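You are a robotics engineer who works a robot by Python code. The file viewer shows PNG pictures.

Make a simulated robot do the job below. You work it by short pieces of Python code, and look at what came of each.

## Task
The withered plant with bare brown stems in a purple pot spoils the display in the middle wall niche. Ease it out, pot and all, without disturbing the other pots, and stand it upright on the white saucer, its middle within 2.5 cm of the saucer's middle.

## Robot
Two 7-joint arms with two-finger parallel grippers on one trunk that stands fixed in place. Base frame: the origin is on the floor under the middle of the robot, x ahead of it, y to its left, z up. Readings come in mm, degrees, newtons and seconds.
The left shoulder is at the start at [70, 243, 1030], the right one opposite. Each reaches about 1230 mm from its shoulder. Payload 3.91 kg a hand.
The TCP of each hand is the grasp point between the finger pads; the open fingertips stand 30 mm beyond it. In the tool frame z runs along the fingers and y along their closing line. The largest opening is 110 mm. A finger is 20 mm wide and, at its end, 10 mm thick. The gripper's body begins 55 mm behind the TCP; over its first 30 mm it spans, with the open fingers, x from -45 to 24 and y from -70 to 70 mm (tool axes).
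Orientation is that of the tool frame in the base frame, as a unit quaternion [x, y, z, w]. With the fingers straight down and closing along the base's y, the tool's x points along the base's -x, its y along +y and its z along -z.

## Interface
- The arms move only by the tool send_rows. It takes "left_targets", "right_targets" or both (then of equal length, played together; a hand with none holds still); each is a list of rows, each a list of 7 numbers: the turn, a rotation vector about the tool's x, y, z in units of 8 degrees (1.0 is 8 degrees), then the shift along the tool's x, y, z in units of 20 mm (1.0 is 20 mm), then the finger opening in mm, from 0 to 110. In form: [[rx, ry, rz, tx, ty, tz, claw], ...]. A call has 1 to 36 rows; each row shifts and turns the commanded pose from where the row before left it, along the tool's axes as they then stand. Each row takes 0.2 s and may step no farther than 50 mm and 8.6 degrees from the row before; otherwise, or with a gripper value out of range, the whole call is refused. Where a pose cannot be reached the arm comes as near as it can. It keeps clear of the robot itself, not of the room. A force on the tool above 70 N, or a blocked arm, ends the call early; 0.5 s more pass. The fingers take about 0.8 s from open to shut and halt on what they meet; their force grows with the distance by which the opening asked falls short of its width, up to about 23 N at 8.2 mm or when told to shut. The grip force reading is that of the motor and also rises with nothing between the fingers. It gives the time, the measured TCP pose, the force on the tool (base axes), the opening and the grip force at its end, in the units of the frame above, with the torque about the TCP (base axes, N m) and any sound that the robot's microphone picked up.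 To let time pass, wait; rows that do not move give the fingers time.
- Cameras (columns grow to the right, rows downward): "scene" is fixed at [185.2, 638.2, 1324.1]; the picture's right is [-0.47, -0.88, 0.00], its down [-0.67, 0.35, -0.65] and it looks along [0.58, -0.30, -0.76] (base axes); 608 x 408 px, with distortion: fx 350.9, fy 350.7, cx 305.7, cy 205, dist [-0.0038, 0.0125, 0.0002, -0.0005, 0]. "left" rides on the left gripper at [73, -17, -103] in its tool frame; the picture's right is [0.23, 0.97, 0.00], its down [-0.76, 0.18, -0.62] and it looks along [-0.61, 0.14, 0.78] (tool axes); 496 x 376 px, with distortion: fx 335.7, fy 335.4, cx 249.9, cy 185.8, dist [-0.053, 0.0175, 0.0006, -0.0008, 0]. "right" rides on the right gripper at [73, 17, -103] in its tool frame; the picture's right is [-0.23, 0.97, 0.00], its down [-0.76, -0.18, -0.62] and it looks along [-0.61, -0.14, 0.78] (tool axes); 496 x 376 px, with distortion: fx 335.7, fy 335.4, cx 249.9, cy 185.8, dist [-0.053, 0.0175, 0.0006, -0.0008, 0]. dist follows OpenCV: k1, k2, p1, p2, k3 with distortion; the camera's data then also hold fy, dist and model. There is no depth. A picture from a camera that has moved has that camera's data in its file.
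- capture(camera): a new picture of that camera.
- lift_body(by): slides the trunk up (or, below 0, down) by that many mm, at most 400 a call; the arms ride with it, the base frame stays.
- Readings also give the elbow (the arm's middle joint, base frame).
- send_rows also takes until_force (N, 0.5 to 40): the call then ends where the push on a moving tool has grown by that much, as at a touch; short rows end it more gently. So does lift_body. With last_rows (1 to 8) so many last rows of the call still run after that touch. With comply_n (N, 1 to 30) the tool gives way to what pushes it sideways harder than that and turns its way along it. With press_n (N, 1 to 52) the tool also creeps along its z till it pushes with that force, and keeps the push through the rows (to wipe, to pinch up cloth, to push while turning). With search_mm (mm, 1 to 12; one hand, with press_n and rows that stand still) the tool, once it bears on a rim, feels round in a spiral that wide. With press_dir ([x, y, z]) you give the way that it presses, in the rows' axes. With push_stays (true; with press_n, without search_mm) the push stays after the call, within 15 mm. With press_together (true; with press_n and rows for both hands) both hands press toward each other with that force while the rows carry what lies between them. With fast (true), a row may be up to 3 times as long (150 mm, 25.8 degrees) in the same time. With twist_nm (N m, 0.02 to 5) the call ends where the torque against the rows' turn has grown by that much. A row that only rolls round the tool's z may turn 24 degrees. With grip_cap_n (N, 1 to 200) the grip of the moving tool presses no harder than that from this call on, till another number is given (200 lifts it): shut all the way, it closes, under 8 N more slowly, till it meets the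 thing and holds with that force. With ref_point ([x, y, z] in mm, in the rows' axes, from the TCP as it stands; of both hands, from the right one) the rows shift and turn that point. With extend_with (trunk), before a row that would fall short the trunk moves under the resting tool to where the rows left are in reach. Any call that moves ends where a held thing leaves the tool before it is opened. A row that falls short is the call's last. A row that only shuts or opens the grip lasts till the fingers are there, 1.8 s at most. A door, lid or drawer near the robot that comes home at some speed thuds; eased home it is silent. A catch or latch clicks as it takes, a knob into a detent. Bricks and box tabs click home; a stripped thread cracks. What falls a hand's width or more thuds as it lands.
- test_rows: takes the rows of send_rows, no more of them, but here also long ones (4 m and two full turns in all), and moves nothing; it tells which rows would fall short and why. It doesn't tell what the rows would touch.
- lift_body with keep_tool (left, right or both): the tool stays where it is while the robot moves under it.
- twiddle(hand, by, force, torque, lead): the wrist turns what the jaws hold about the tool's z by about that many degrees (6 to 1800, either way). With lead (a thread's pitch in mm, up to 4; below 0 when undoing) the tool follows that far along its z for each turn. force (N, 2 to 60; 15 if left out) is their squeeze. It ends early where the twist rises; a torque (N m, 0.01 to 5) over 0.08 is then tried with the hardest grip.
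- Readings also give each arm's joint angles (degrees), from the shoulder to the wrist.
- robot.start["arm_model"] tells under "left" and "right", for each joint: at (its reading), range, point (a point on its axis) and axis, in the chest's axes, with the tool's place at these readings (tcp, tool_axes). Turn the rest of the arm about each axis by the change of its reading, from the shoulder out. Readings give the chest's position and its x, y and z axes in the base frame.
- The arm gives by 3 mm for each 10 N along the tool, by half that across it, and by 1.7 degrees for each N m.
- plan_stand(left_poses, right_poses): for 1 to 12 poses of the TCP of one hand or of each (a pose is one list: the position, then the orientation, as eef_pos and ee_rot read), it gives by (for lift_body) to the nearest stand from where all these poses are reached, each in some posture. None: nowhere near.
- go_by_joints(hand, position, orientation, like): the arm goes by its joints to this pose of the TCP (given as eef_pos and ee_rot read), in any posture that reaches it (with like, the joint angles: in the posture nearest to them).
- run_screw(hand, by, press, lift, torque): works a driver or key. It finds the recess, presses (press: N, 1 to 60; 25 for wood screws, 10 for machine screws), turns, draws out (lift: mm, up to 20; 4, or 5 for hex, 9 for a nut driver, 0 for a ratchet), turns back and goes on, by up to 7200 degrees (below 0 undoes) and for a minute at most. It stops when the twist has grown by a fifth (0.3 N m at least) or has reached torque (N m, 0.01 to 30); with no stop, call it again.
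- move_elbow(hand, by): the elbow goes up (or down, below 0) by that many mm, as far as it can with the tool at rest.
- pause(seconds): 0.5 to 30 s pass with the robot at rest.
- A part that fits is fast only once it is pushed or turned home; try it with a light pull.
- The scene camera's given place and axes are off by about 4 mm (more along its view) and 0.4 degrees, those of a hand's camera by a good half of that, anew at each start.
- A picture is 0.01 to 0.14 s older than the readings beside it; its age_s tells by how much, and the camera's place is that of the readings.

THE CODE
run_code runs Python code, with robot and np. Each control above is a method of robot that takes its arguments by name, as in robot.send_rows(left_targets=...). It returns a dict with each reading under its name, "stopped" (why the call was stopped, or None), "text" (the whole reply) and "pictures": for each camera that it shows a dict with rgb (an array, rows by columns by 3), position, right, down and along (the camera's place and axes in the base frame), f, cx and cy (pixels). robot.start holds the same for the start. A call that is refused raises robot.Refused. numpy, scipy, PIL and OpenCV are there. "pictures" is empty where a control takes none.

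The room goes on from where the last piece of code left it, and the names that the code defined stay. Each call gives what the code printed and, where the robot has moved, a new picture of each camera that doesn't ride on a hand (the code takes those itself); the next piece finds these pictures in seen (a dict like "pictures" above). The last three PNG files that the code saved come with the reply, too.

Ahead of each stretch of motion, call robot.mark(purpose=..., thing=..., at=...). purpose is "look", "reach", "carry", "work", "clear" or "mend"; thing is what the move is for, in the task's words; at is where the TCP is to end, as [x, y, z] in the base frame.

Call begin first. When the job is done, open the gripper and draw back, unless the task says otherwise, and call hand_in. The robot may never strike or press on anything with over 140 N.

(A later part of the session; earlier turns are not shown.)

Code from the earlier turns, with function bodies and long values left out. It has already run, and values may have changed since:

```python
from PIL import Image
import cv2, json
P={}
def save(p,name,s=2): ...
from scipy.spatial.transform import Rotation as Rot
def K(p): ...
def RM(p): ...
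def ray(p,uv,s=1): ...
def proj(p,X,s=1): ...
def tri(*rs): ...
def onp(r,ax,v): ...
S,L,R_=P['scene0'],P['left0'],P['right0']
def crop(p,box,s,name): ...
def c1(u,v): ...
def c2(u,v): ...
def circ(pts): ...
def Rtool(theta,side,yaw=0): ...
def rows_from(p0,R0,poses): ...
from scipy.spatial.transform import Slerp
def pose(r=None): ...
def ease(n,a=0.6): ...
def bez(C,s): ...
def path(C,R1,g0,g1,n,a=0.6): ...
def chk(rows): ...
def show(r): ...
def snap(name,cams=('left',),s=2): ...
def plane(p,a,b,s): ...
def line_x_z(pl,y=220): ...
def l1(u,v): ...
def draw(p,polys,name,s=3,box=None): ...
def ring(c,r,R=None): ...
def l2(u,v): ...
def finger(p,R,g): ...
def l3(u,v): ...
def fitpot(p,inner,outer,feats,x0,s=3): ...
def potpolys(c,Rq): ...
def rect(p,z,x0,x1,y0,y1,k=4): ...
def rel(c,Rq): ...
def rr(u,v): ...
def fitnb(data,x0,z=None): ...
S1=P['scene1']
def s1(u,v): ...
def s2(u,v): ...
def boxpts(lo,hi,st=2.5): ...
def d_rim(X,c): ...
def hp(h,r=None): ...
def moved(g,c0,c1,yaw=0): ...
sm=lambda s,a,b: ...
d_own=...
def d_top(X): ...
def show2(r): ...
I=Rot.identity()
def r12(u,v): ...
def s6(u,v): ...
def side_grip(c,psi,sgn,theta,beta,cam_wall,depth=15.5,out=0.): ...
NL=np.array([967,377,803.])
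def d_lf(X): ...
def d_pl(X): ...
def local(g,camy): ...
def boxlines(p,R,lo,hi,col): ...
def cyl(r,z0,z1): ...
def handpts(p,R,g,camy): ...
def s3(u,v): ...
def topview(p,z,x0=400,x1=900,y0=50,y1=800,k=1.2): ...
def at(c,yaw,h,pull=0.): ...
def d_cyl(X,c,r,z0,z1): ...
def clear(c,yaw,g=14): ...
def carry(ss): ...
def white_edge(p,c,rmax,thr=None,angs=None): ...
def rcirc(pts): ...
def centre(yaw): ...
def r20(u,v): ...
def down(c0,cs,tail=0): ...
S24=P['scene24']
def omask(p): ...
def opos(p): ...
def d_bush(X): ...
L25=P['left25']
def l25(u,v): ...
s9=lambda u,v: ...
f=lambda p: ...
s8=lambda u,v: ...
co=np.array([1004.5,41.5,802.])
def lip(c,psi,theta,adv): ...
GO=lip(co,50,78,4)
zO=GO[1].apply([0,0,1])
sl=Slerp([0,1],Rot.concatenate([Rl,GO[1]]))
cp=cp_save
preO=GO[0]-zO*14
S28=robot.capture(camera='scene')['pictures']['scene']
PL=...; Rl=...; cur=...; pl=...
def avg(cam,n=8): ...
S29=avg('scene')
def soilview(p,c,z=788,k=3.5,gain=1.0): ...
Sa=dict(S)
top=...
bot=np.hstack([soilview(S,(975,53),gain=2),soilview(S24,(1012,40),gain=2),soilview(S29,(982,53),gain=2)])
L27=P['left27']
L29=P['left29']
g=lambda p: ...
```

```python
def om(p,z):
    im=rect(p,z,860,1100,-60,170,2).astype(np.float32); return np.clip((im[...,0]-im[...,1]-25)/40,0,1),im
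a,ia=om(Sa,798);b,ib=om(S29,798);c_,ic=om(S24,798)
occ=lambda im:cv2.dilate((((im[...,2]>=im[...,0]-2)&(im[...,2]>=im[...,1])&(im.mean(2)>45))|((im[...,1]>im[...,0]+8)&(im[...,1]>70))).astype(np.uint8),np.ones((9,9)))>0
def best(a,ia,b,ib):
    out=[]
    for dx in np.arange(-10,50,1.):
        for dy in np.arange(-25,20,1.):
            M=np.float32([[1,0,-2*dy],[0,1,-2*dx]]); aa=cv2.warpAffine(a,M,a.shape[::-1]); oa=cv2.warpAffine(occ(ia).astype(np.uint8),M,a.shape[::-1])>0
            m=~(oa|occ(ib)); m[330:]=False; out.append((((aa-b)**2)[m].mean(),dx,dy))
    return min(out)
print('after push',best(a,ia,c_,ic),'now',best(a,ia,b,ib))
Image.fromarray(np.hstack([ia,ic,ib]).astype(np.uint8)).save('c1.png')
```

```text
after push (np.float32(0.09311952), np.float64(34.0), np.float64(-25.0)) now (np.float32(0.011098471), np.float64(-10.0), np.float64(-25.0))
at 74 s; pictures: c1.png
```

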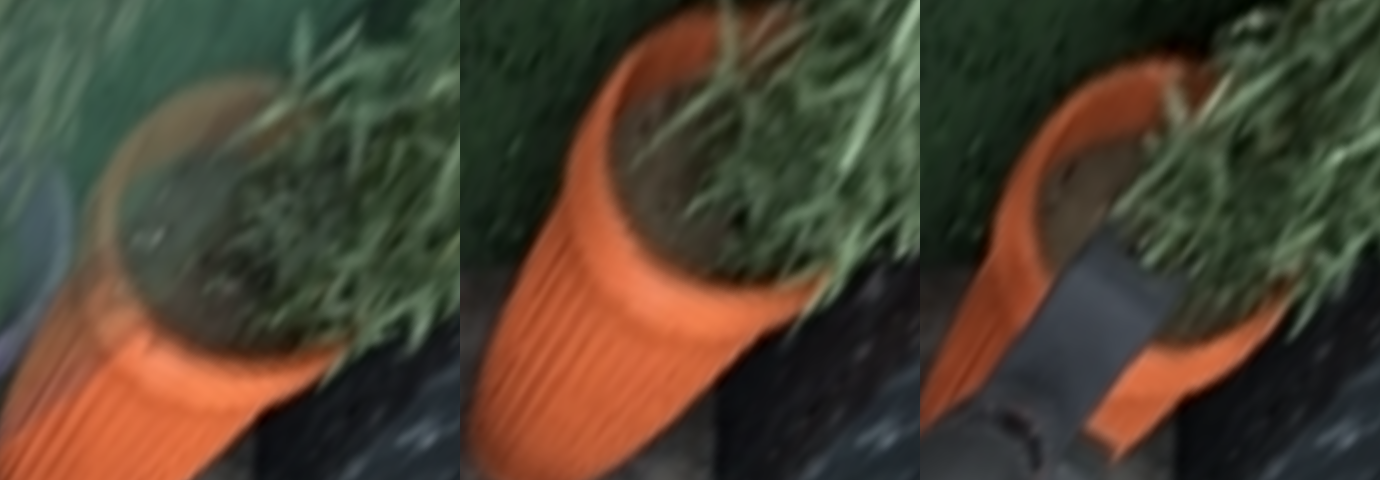

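```python
pl,Rl=hp('left'); pin=pl+Rl.apply([0,0,24]); PL=[]
for s in ease(8,0.6):
    Ry=Rot.from_euler('z',-17*s,degrees=True); PL.append((pin+np.array([4.5*s*s,14.5*s,0])+Ry.apply(pl-pin),Ry*Rl,0))
F,B_,W=handpts(*PL[-1],-17); print('Lfol',d_lf(B_).round(),'Lrim',d_rim(B_,NL).round(),W.round())
rows=rows_from(pl,Rl,PL); t=robot.test_rows(left_targets=rows)['text'];print(t)
if t.strip()=='every row is in reach' and d_lf(B_)>98:
    robot.mark(purpose='mend',thing='orange pot in the niche',at=list(PL[-1][0]))
    cur=robot.send_rows(left_targets=rows,until_force=12); show2(cur)
    S30=avg('scene',5); snap('30',('left',),2)
    Image.fromarray(np.hstack([f(S),f(S30)])).save('c1.png')
    Image.fromarray(np.hstack([soilview(S,(975,53),gain=2),soilview(S30,(975,53),gain=2)])).save('c2.png')
```

```text
Lfol 109.0 Lrim 34.0 [792. 282. 843.]
every row is in reach
stopped None clock 76.5
left eef_pos=[900.4, 128.5, 801.5] ee_rot=[0.738, 0.242, 0.193, 0.6] wrist_force=[1.1, -1.8, 1.5] torque=[0.01, 0.12, -0.01] finger_gap=13.7 gripper_force=23.1 joint angles=[60.2, 47.7, -68.6, 98.2, 99.7, -14.8, -120.0] elbow=[416.9, 617.8, 849.3]
right eef_pos=[599.0, -218.8, 821.2] ee_rot=[0.001, 0.991, -0.003, 0.131] wrist_force=[0.5, -0.3, -0.1] torque=[0.04, 0.0, 0.01] finger_gap=108.8 gripper_force=0.0 joint angles=[94.1, 59.5, -97.7, 134.6, 73.3, -82.0, 76.7] elbow=[377.2, -687.1, 1048.2]
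chest [9.2, -0.3, 1031.6]
at 76 s; pictures: scene, left_30.png, c1.png, c2.png
```

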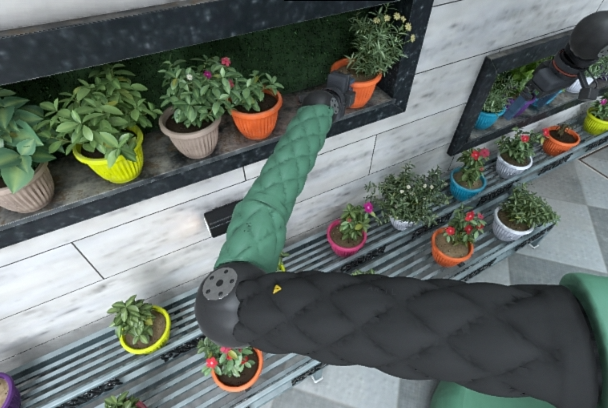

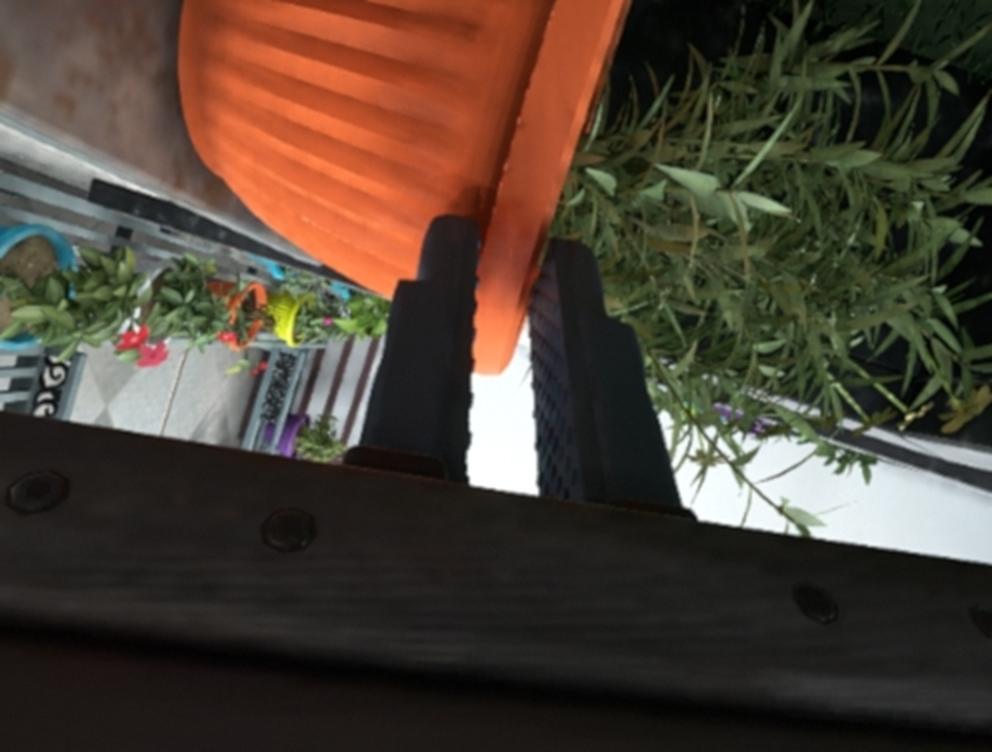

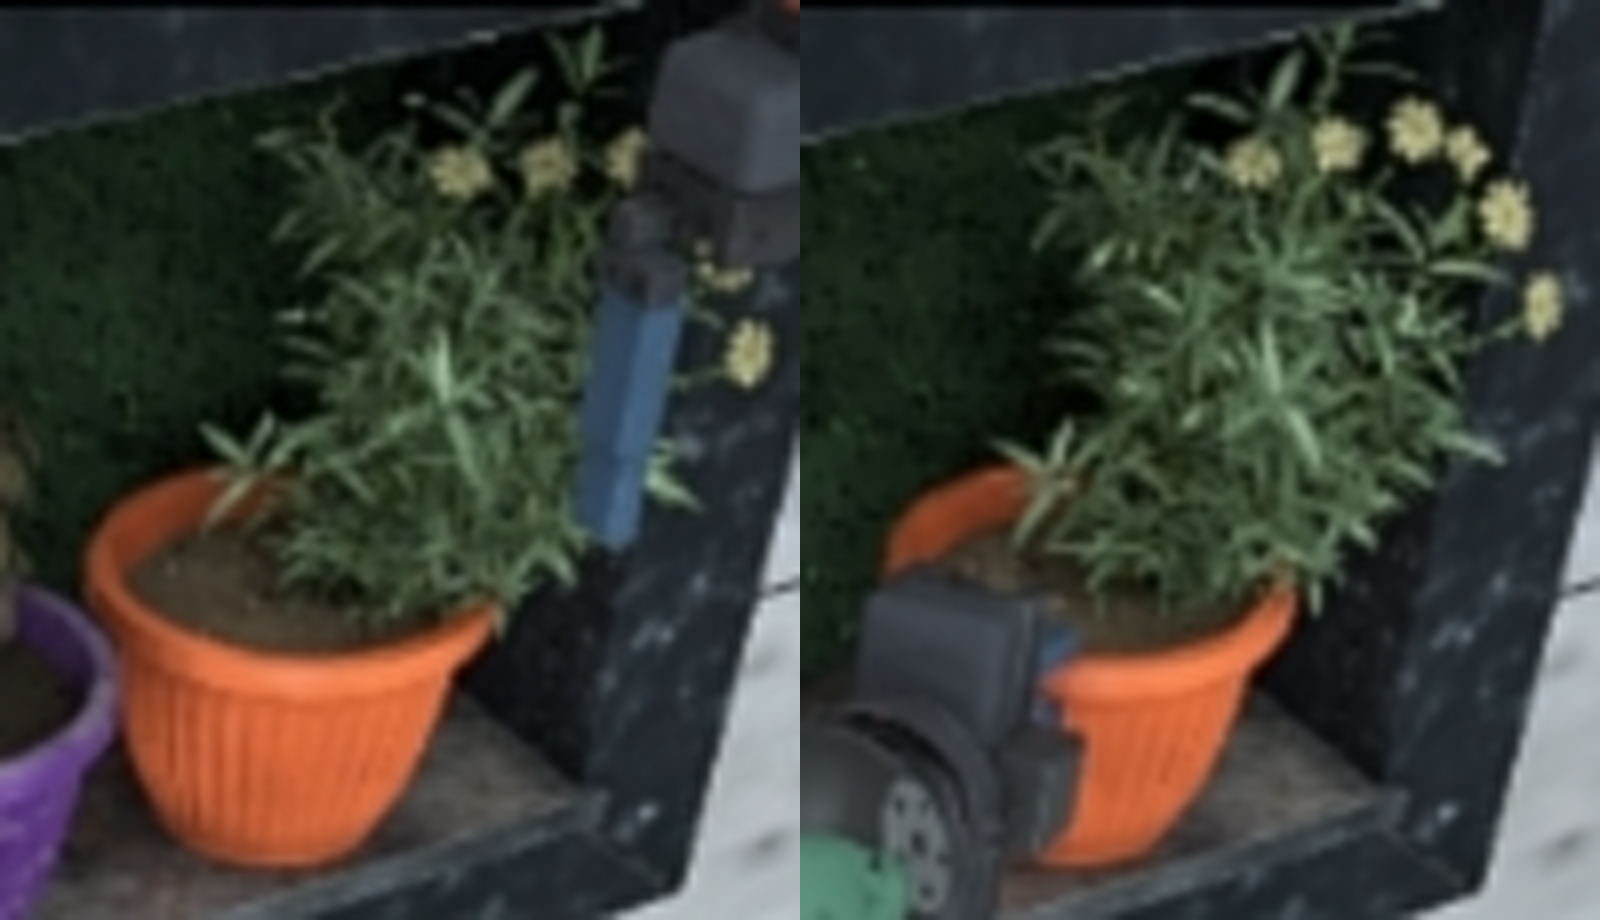

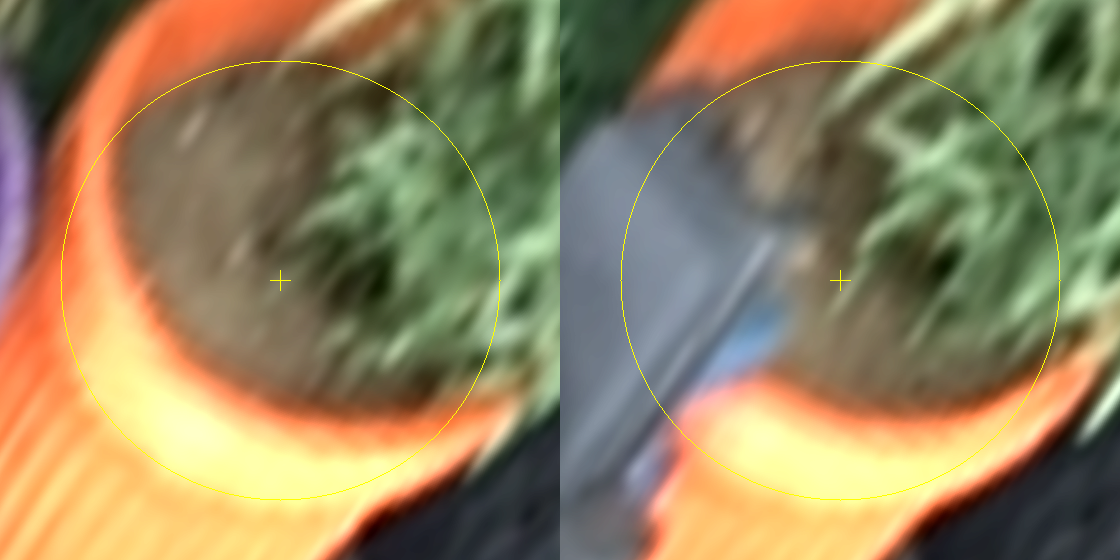

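```python
pl,Rl=hp('left'); zz=Rl.apply([0,0,1])
end=np.array([690,260,900.]); Rend=Rot.from_euler('z',-20,degrees=True)*Rtool(45,1)
sl=Slerp([0,1],Rot.concatenate([Rl,Rend]))
C=[pl,pl-zz*32+[-22,0,0],[800,165,825],end]
ss=np.array([0.03,0.08,0.15,0.24,0.35,0.47,0.59,0.71,0.82,0.91,0.97,1.0])
PL=[(bez(C,s),sl(float(sm(s,0.2,1))),28+82*sm(s,0.35,0.95)) for s in ss]
co=np.array([966.5,54.5,802.]); cp_save=cp; cp=co
m=[]
for a in PL:
    F,B_,W=handpts(*a,-17); m.append([d_own(F),d_lf(B_),d_rim(B_,NL),np.linalg.norm(B_[:,:2]-co[:2],axis=1).min()])
cp=cp_save; m=np.array(m); print(m.round())
rows=[[0,0,0,0,0,0,28]]+rows_from(pl,Rl,PL); chk(rows); t=robot.test_rows(left_targets=rows)['text'];print(t)
if t.strip()=='every row is in reach' and m[:,1].min()>98 and m[:,0].min()>4:
    robot.mark(purpose='clear',thing='orange pot in the niche',at=list(end))
    cur=robot.send_rows(left_targets=rows); show2(cur)
    S31=avg('scene',4); save(S31,'c1.png',3)
    print('orange base',opos(S31)[0],'home',opos(S)[0])
    G=lambda p:cv2.GaussianBlur(p['rgb'].astype(np.float32),(0,0),1)
    d=np.minimum(np.abs(G(S31)-G(S)).max(2),np.abs(G(S31)-G(S1)).max(2))
    Image.fromarray(np.clip(d*4,0,255).astype(np.uint8)).resize((1216,816)).save('c2.png')
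```

```text
[[  7. 113.  38. 145.]
 [  9. 114.  39. 151.]
 [ 17. 117.  43. 161.]
 [ 30. 123.  50. 174.]
 [ 49. 137.  65. 189.]
 [ 73. 158.  91. 208.]
 [101. 189. 130. 228.]
 [131. 227. 176. 249.]
 [164. 265. 217. 273.]
 [197. 288. 247. 298.]
 [223. 303. 264. 320.]
 [237. 311. 273. 332.]]
max step 39.1 max turn 10.33
every row is in reach
Traceback (most recent call last):
  File "code64", line 16, in <module>
    cur=robot.send_rows(left_targets=rows); show2(cur)
Refused: row 8 steps farther than a row can; nothing moved
at 76 s; pictures: scene
```

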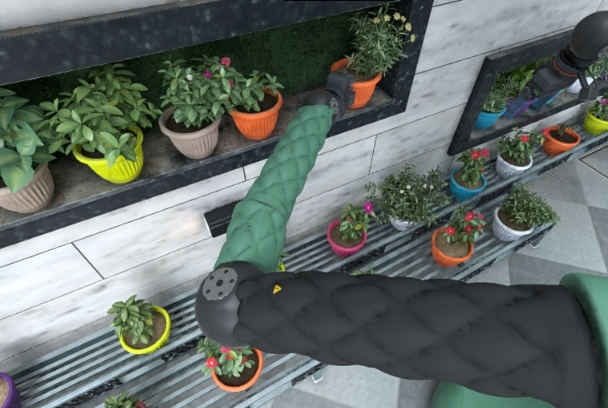

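```python
Rend=Rot.from_euler('z',-35,degrees=True)*Rtool(52,1)
sl=Slerp([0,1],Rot.concatenate([Rl,Rend]))
PL=[(bez(C,s),sl(float(sm(s,0.2,1))),28+82*sm(s,0.35,0.95)) for s in ss]
rows=[[0,0,0,0,0,0,28]]+rows_from(pl,Rl,PL); chk(rows); t=robot.test_rows(left_targets=rows)['text'];print(t)
mn=min(d_lf(handpts(*a,-17)[1]) for a in PL); print(mn)
if t.strip()=='every row is in reach' and mn>98:
    robot.mark(purpose='clear',thing='orange pot in the niche',at=list(end))
    cur=robot.send_rows(left_targets=rows); show2(cur)
    S31=avg('scene',4); save(S31,'c1.png',3)
    print('orange base',opos(S31)[0],'home',opos(S)[0])
    G=lambda p:cv2.GaussianBlur(p['rgb'].astype(np.float32),(0,0),1)
    d=np.minimum(np.abs(G(S31)-G(S)).max(2),np.abs(G(S31)-G(S1)).max(2))
    Image.fromarray(np.clip(d*4,0,255).astype(np.uint8)).resize((1216,816)).save('c2.png')
    snap('31',('left',),2)
```

```text
max step 39.1 max turn 7.06
every row is in reach
112.90819105491549
stopped None clock 80.5
left eef_pos=[690.4, 260.0, 902.4] ee_rot=[0.798, 0.413, 0.204, 0.388] wrist_force=[0.2, 0.6, -0.3] torque=[0.02, 0.02, -0.06] finger_gap=108.9 gripper_force=0.0 joint angles=[64.8, 71.2, -63.1, 131.1, 62.1, -50.0, -60.2] elbow=[262.5, 743.1, 962.7]
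right eef_pos=[599.1, -219.4, 821.4] ee_rot=[0.001, 0.991, -0.004, 0.131] wrist_force=[0.5, 0.7, 0.7] torque=[0.04, 0.0, 0.01] finger_gap=108.8 gripper_force=0.0 joint angles=[93.9, 59.5, -97.8, 134.4, 73.1, -81.9, 76.6] elbow=[374.2, -690.1, 1051.2]
chest [7.3, 1.2, 1035.2]
orange base [1109.9   40.7] home [941.   67.5]
at 81 s; pictures: scene, c1.png, c2.png, left_31.png
```

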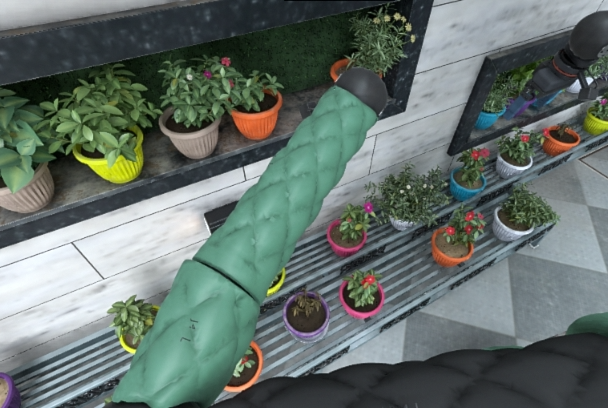

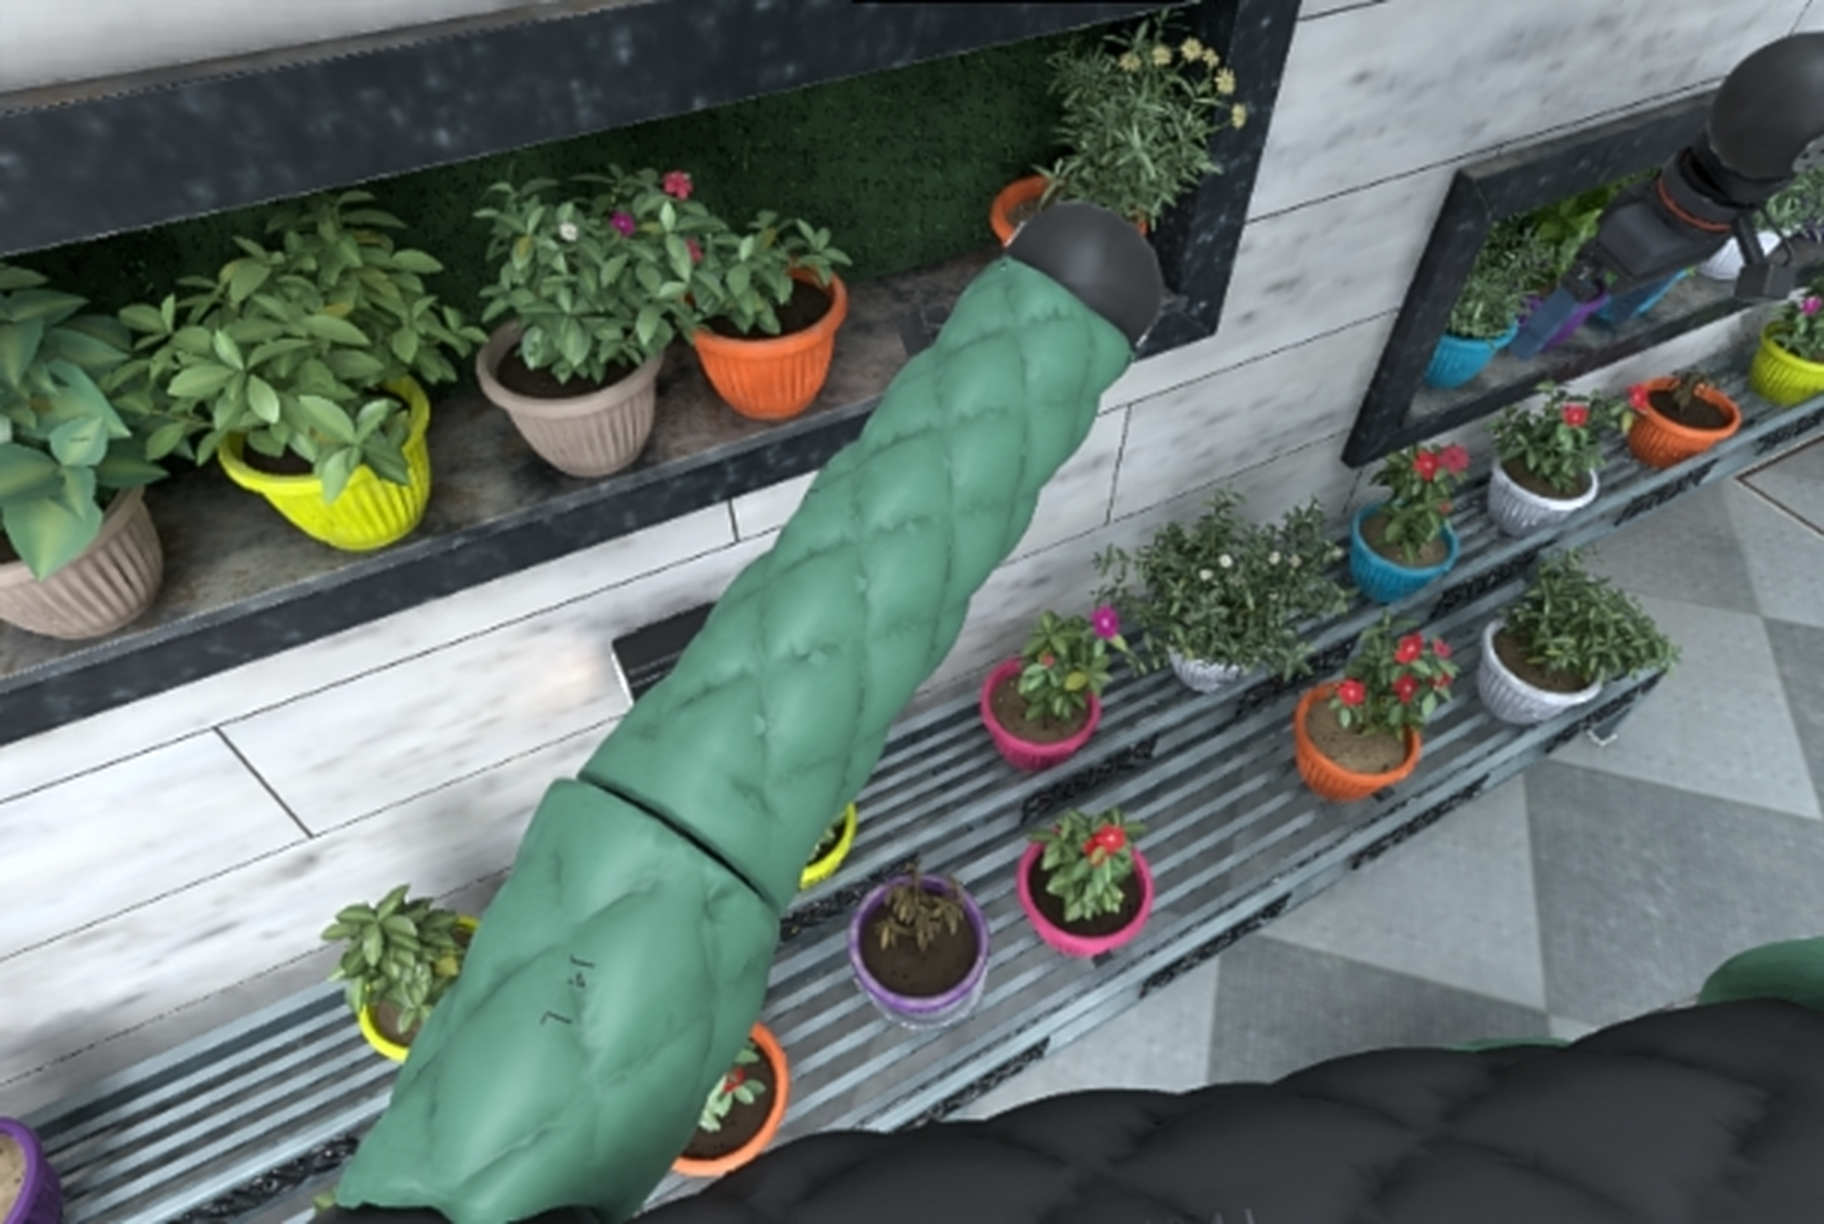

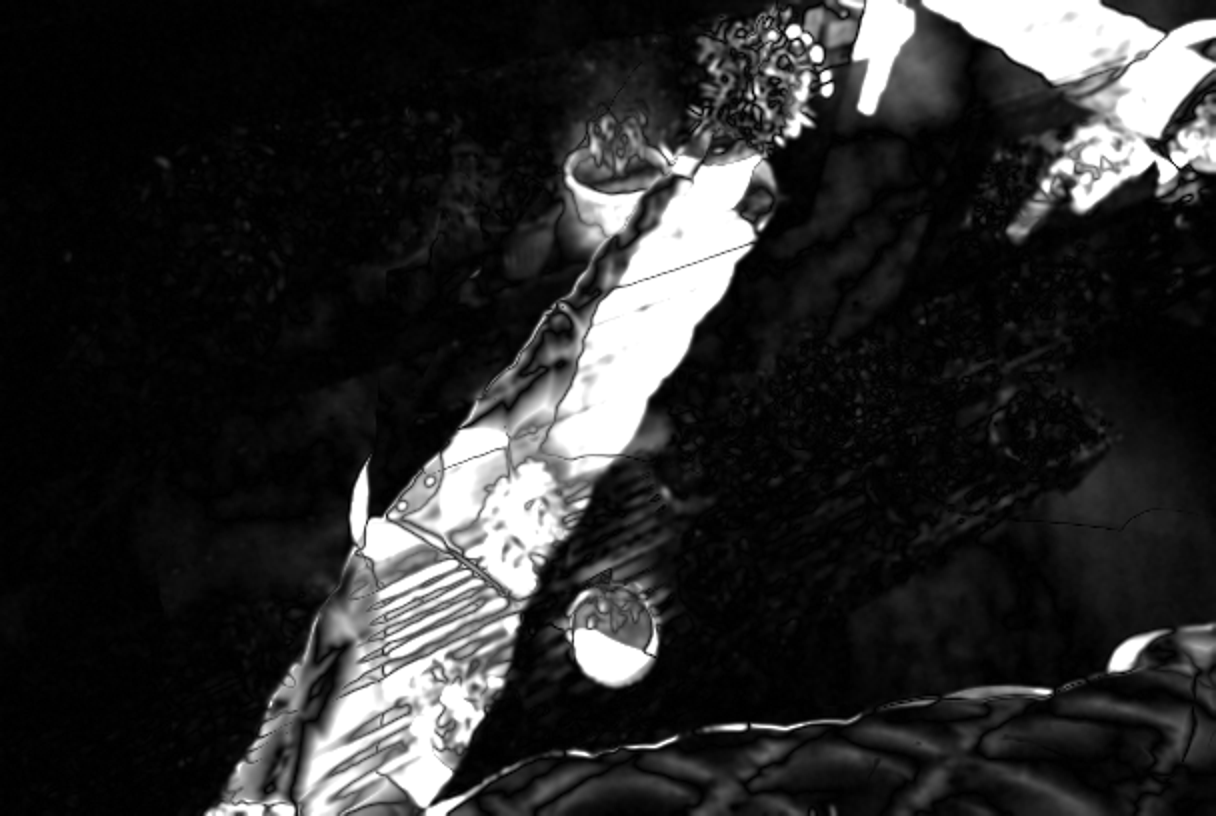

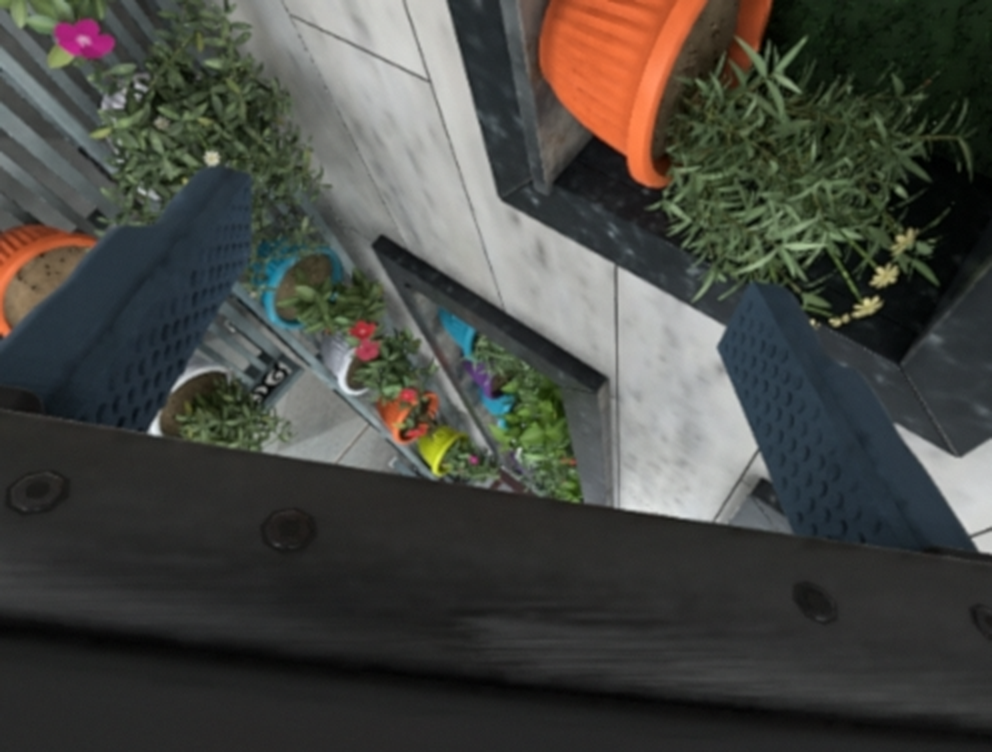

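```python
draw(S31,[(ring([600.4,411.8,175],69.4),(255,0,0)),(ring([600.4,411.8,252],74.3),(255,255,0))],'c1.png',12,(275,280,342,350))
Image.fromarray(np.hstack([f(S),f(S31)])).save('c2.png')
draw(P['left31'],potpolys(np.array([967.5,54.5,802.]),I)[:3],'c3.png',3,(230,0,496,180))
```

```text
at 81 s; pictures: c1.png, c2.png, c3.png
```

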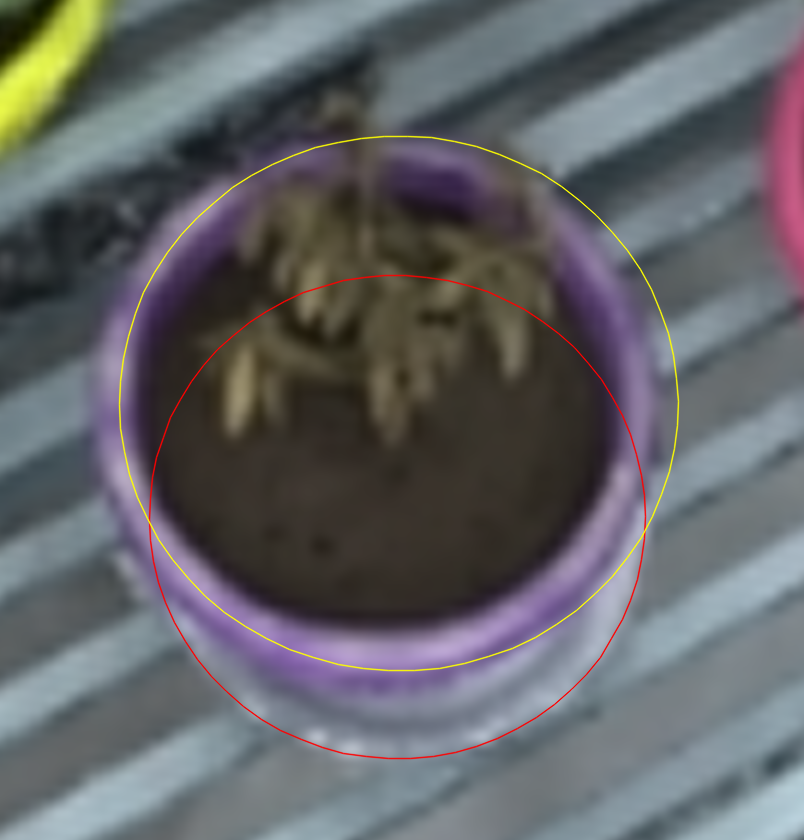

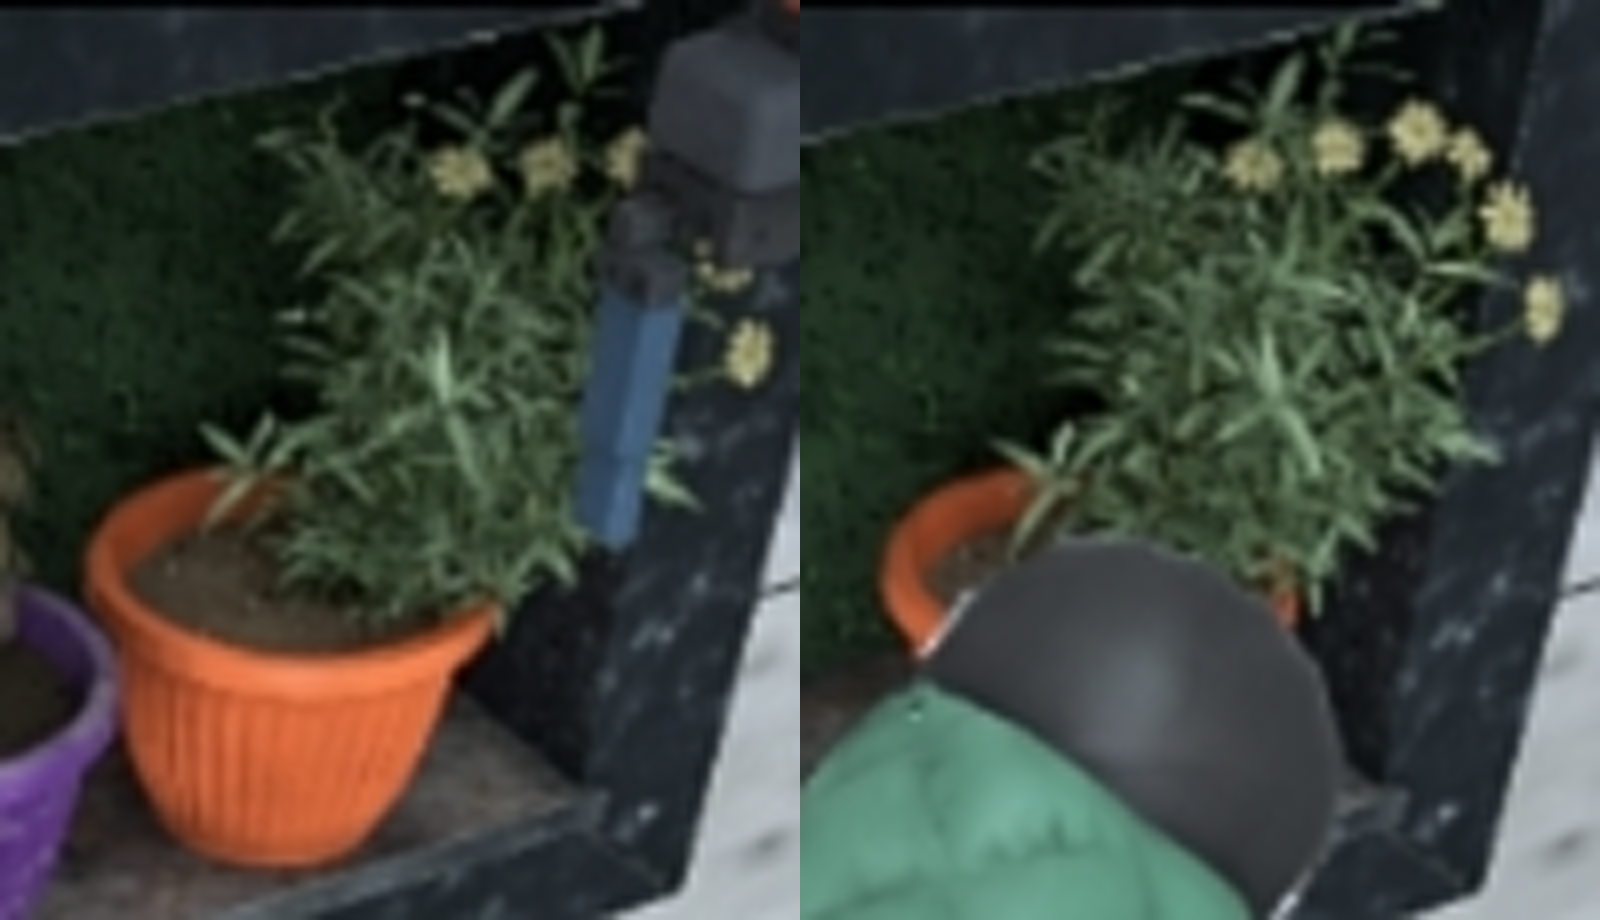

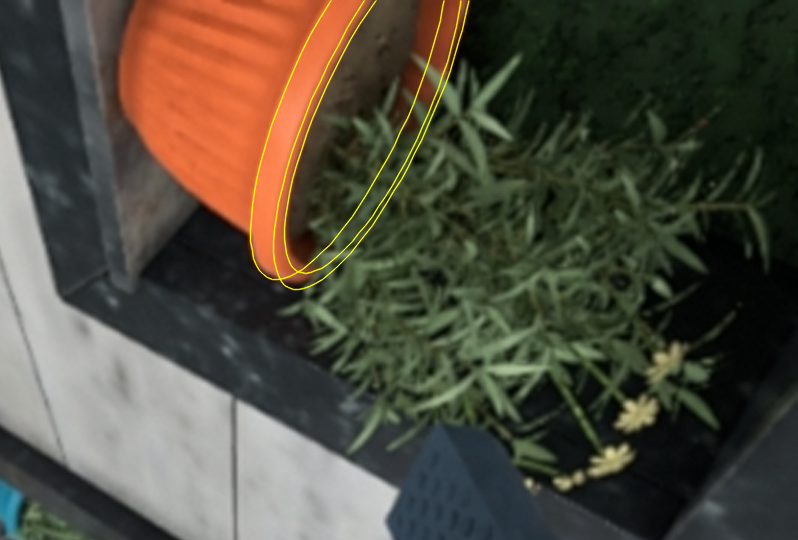

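Request:
hand_in()

```text
Handed in.
```

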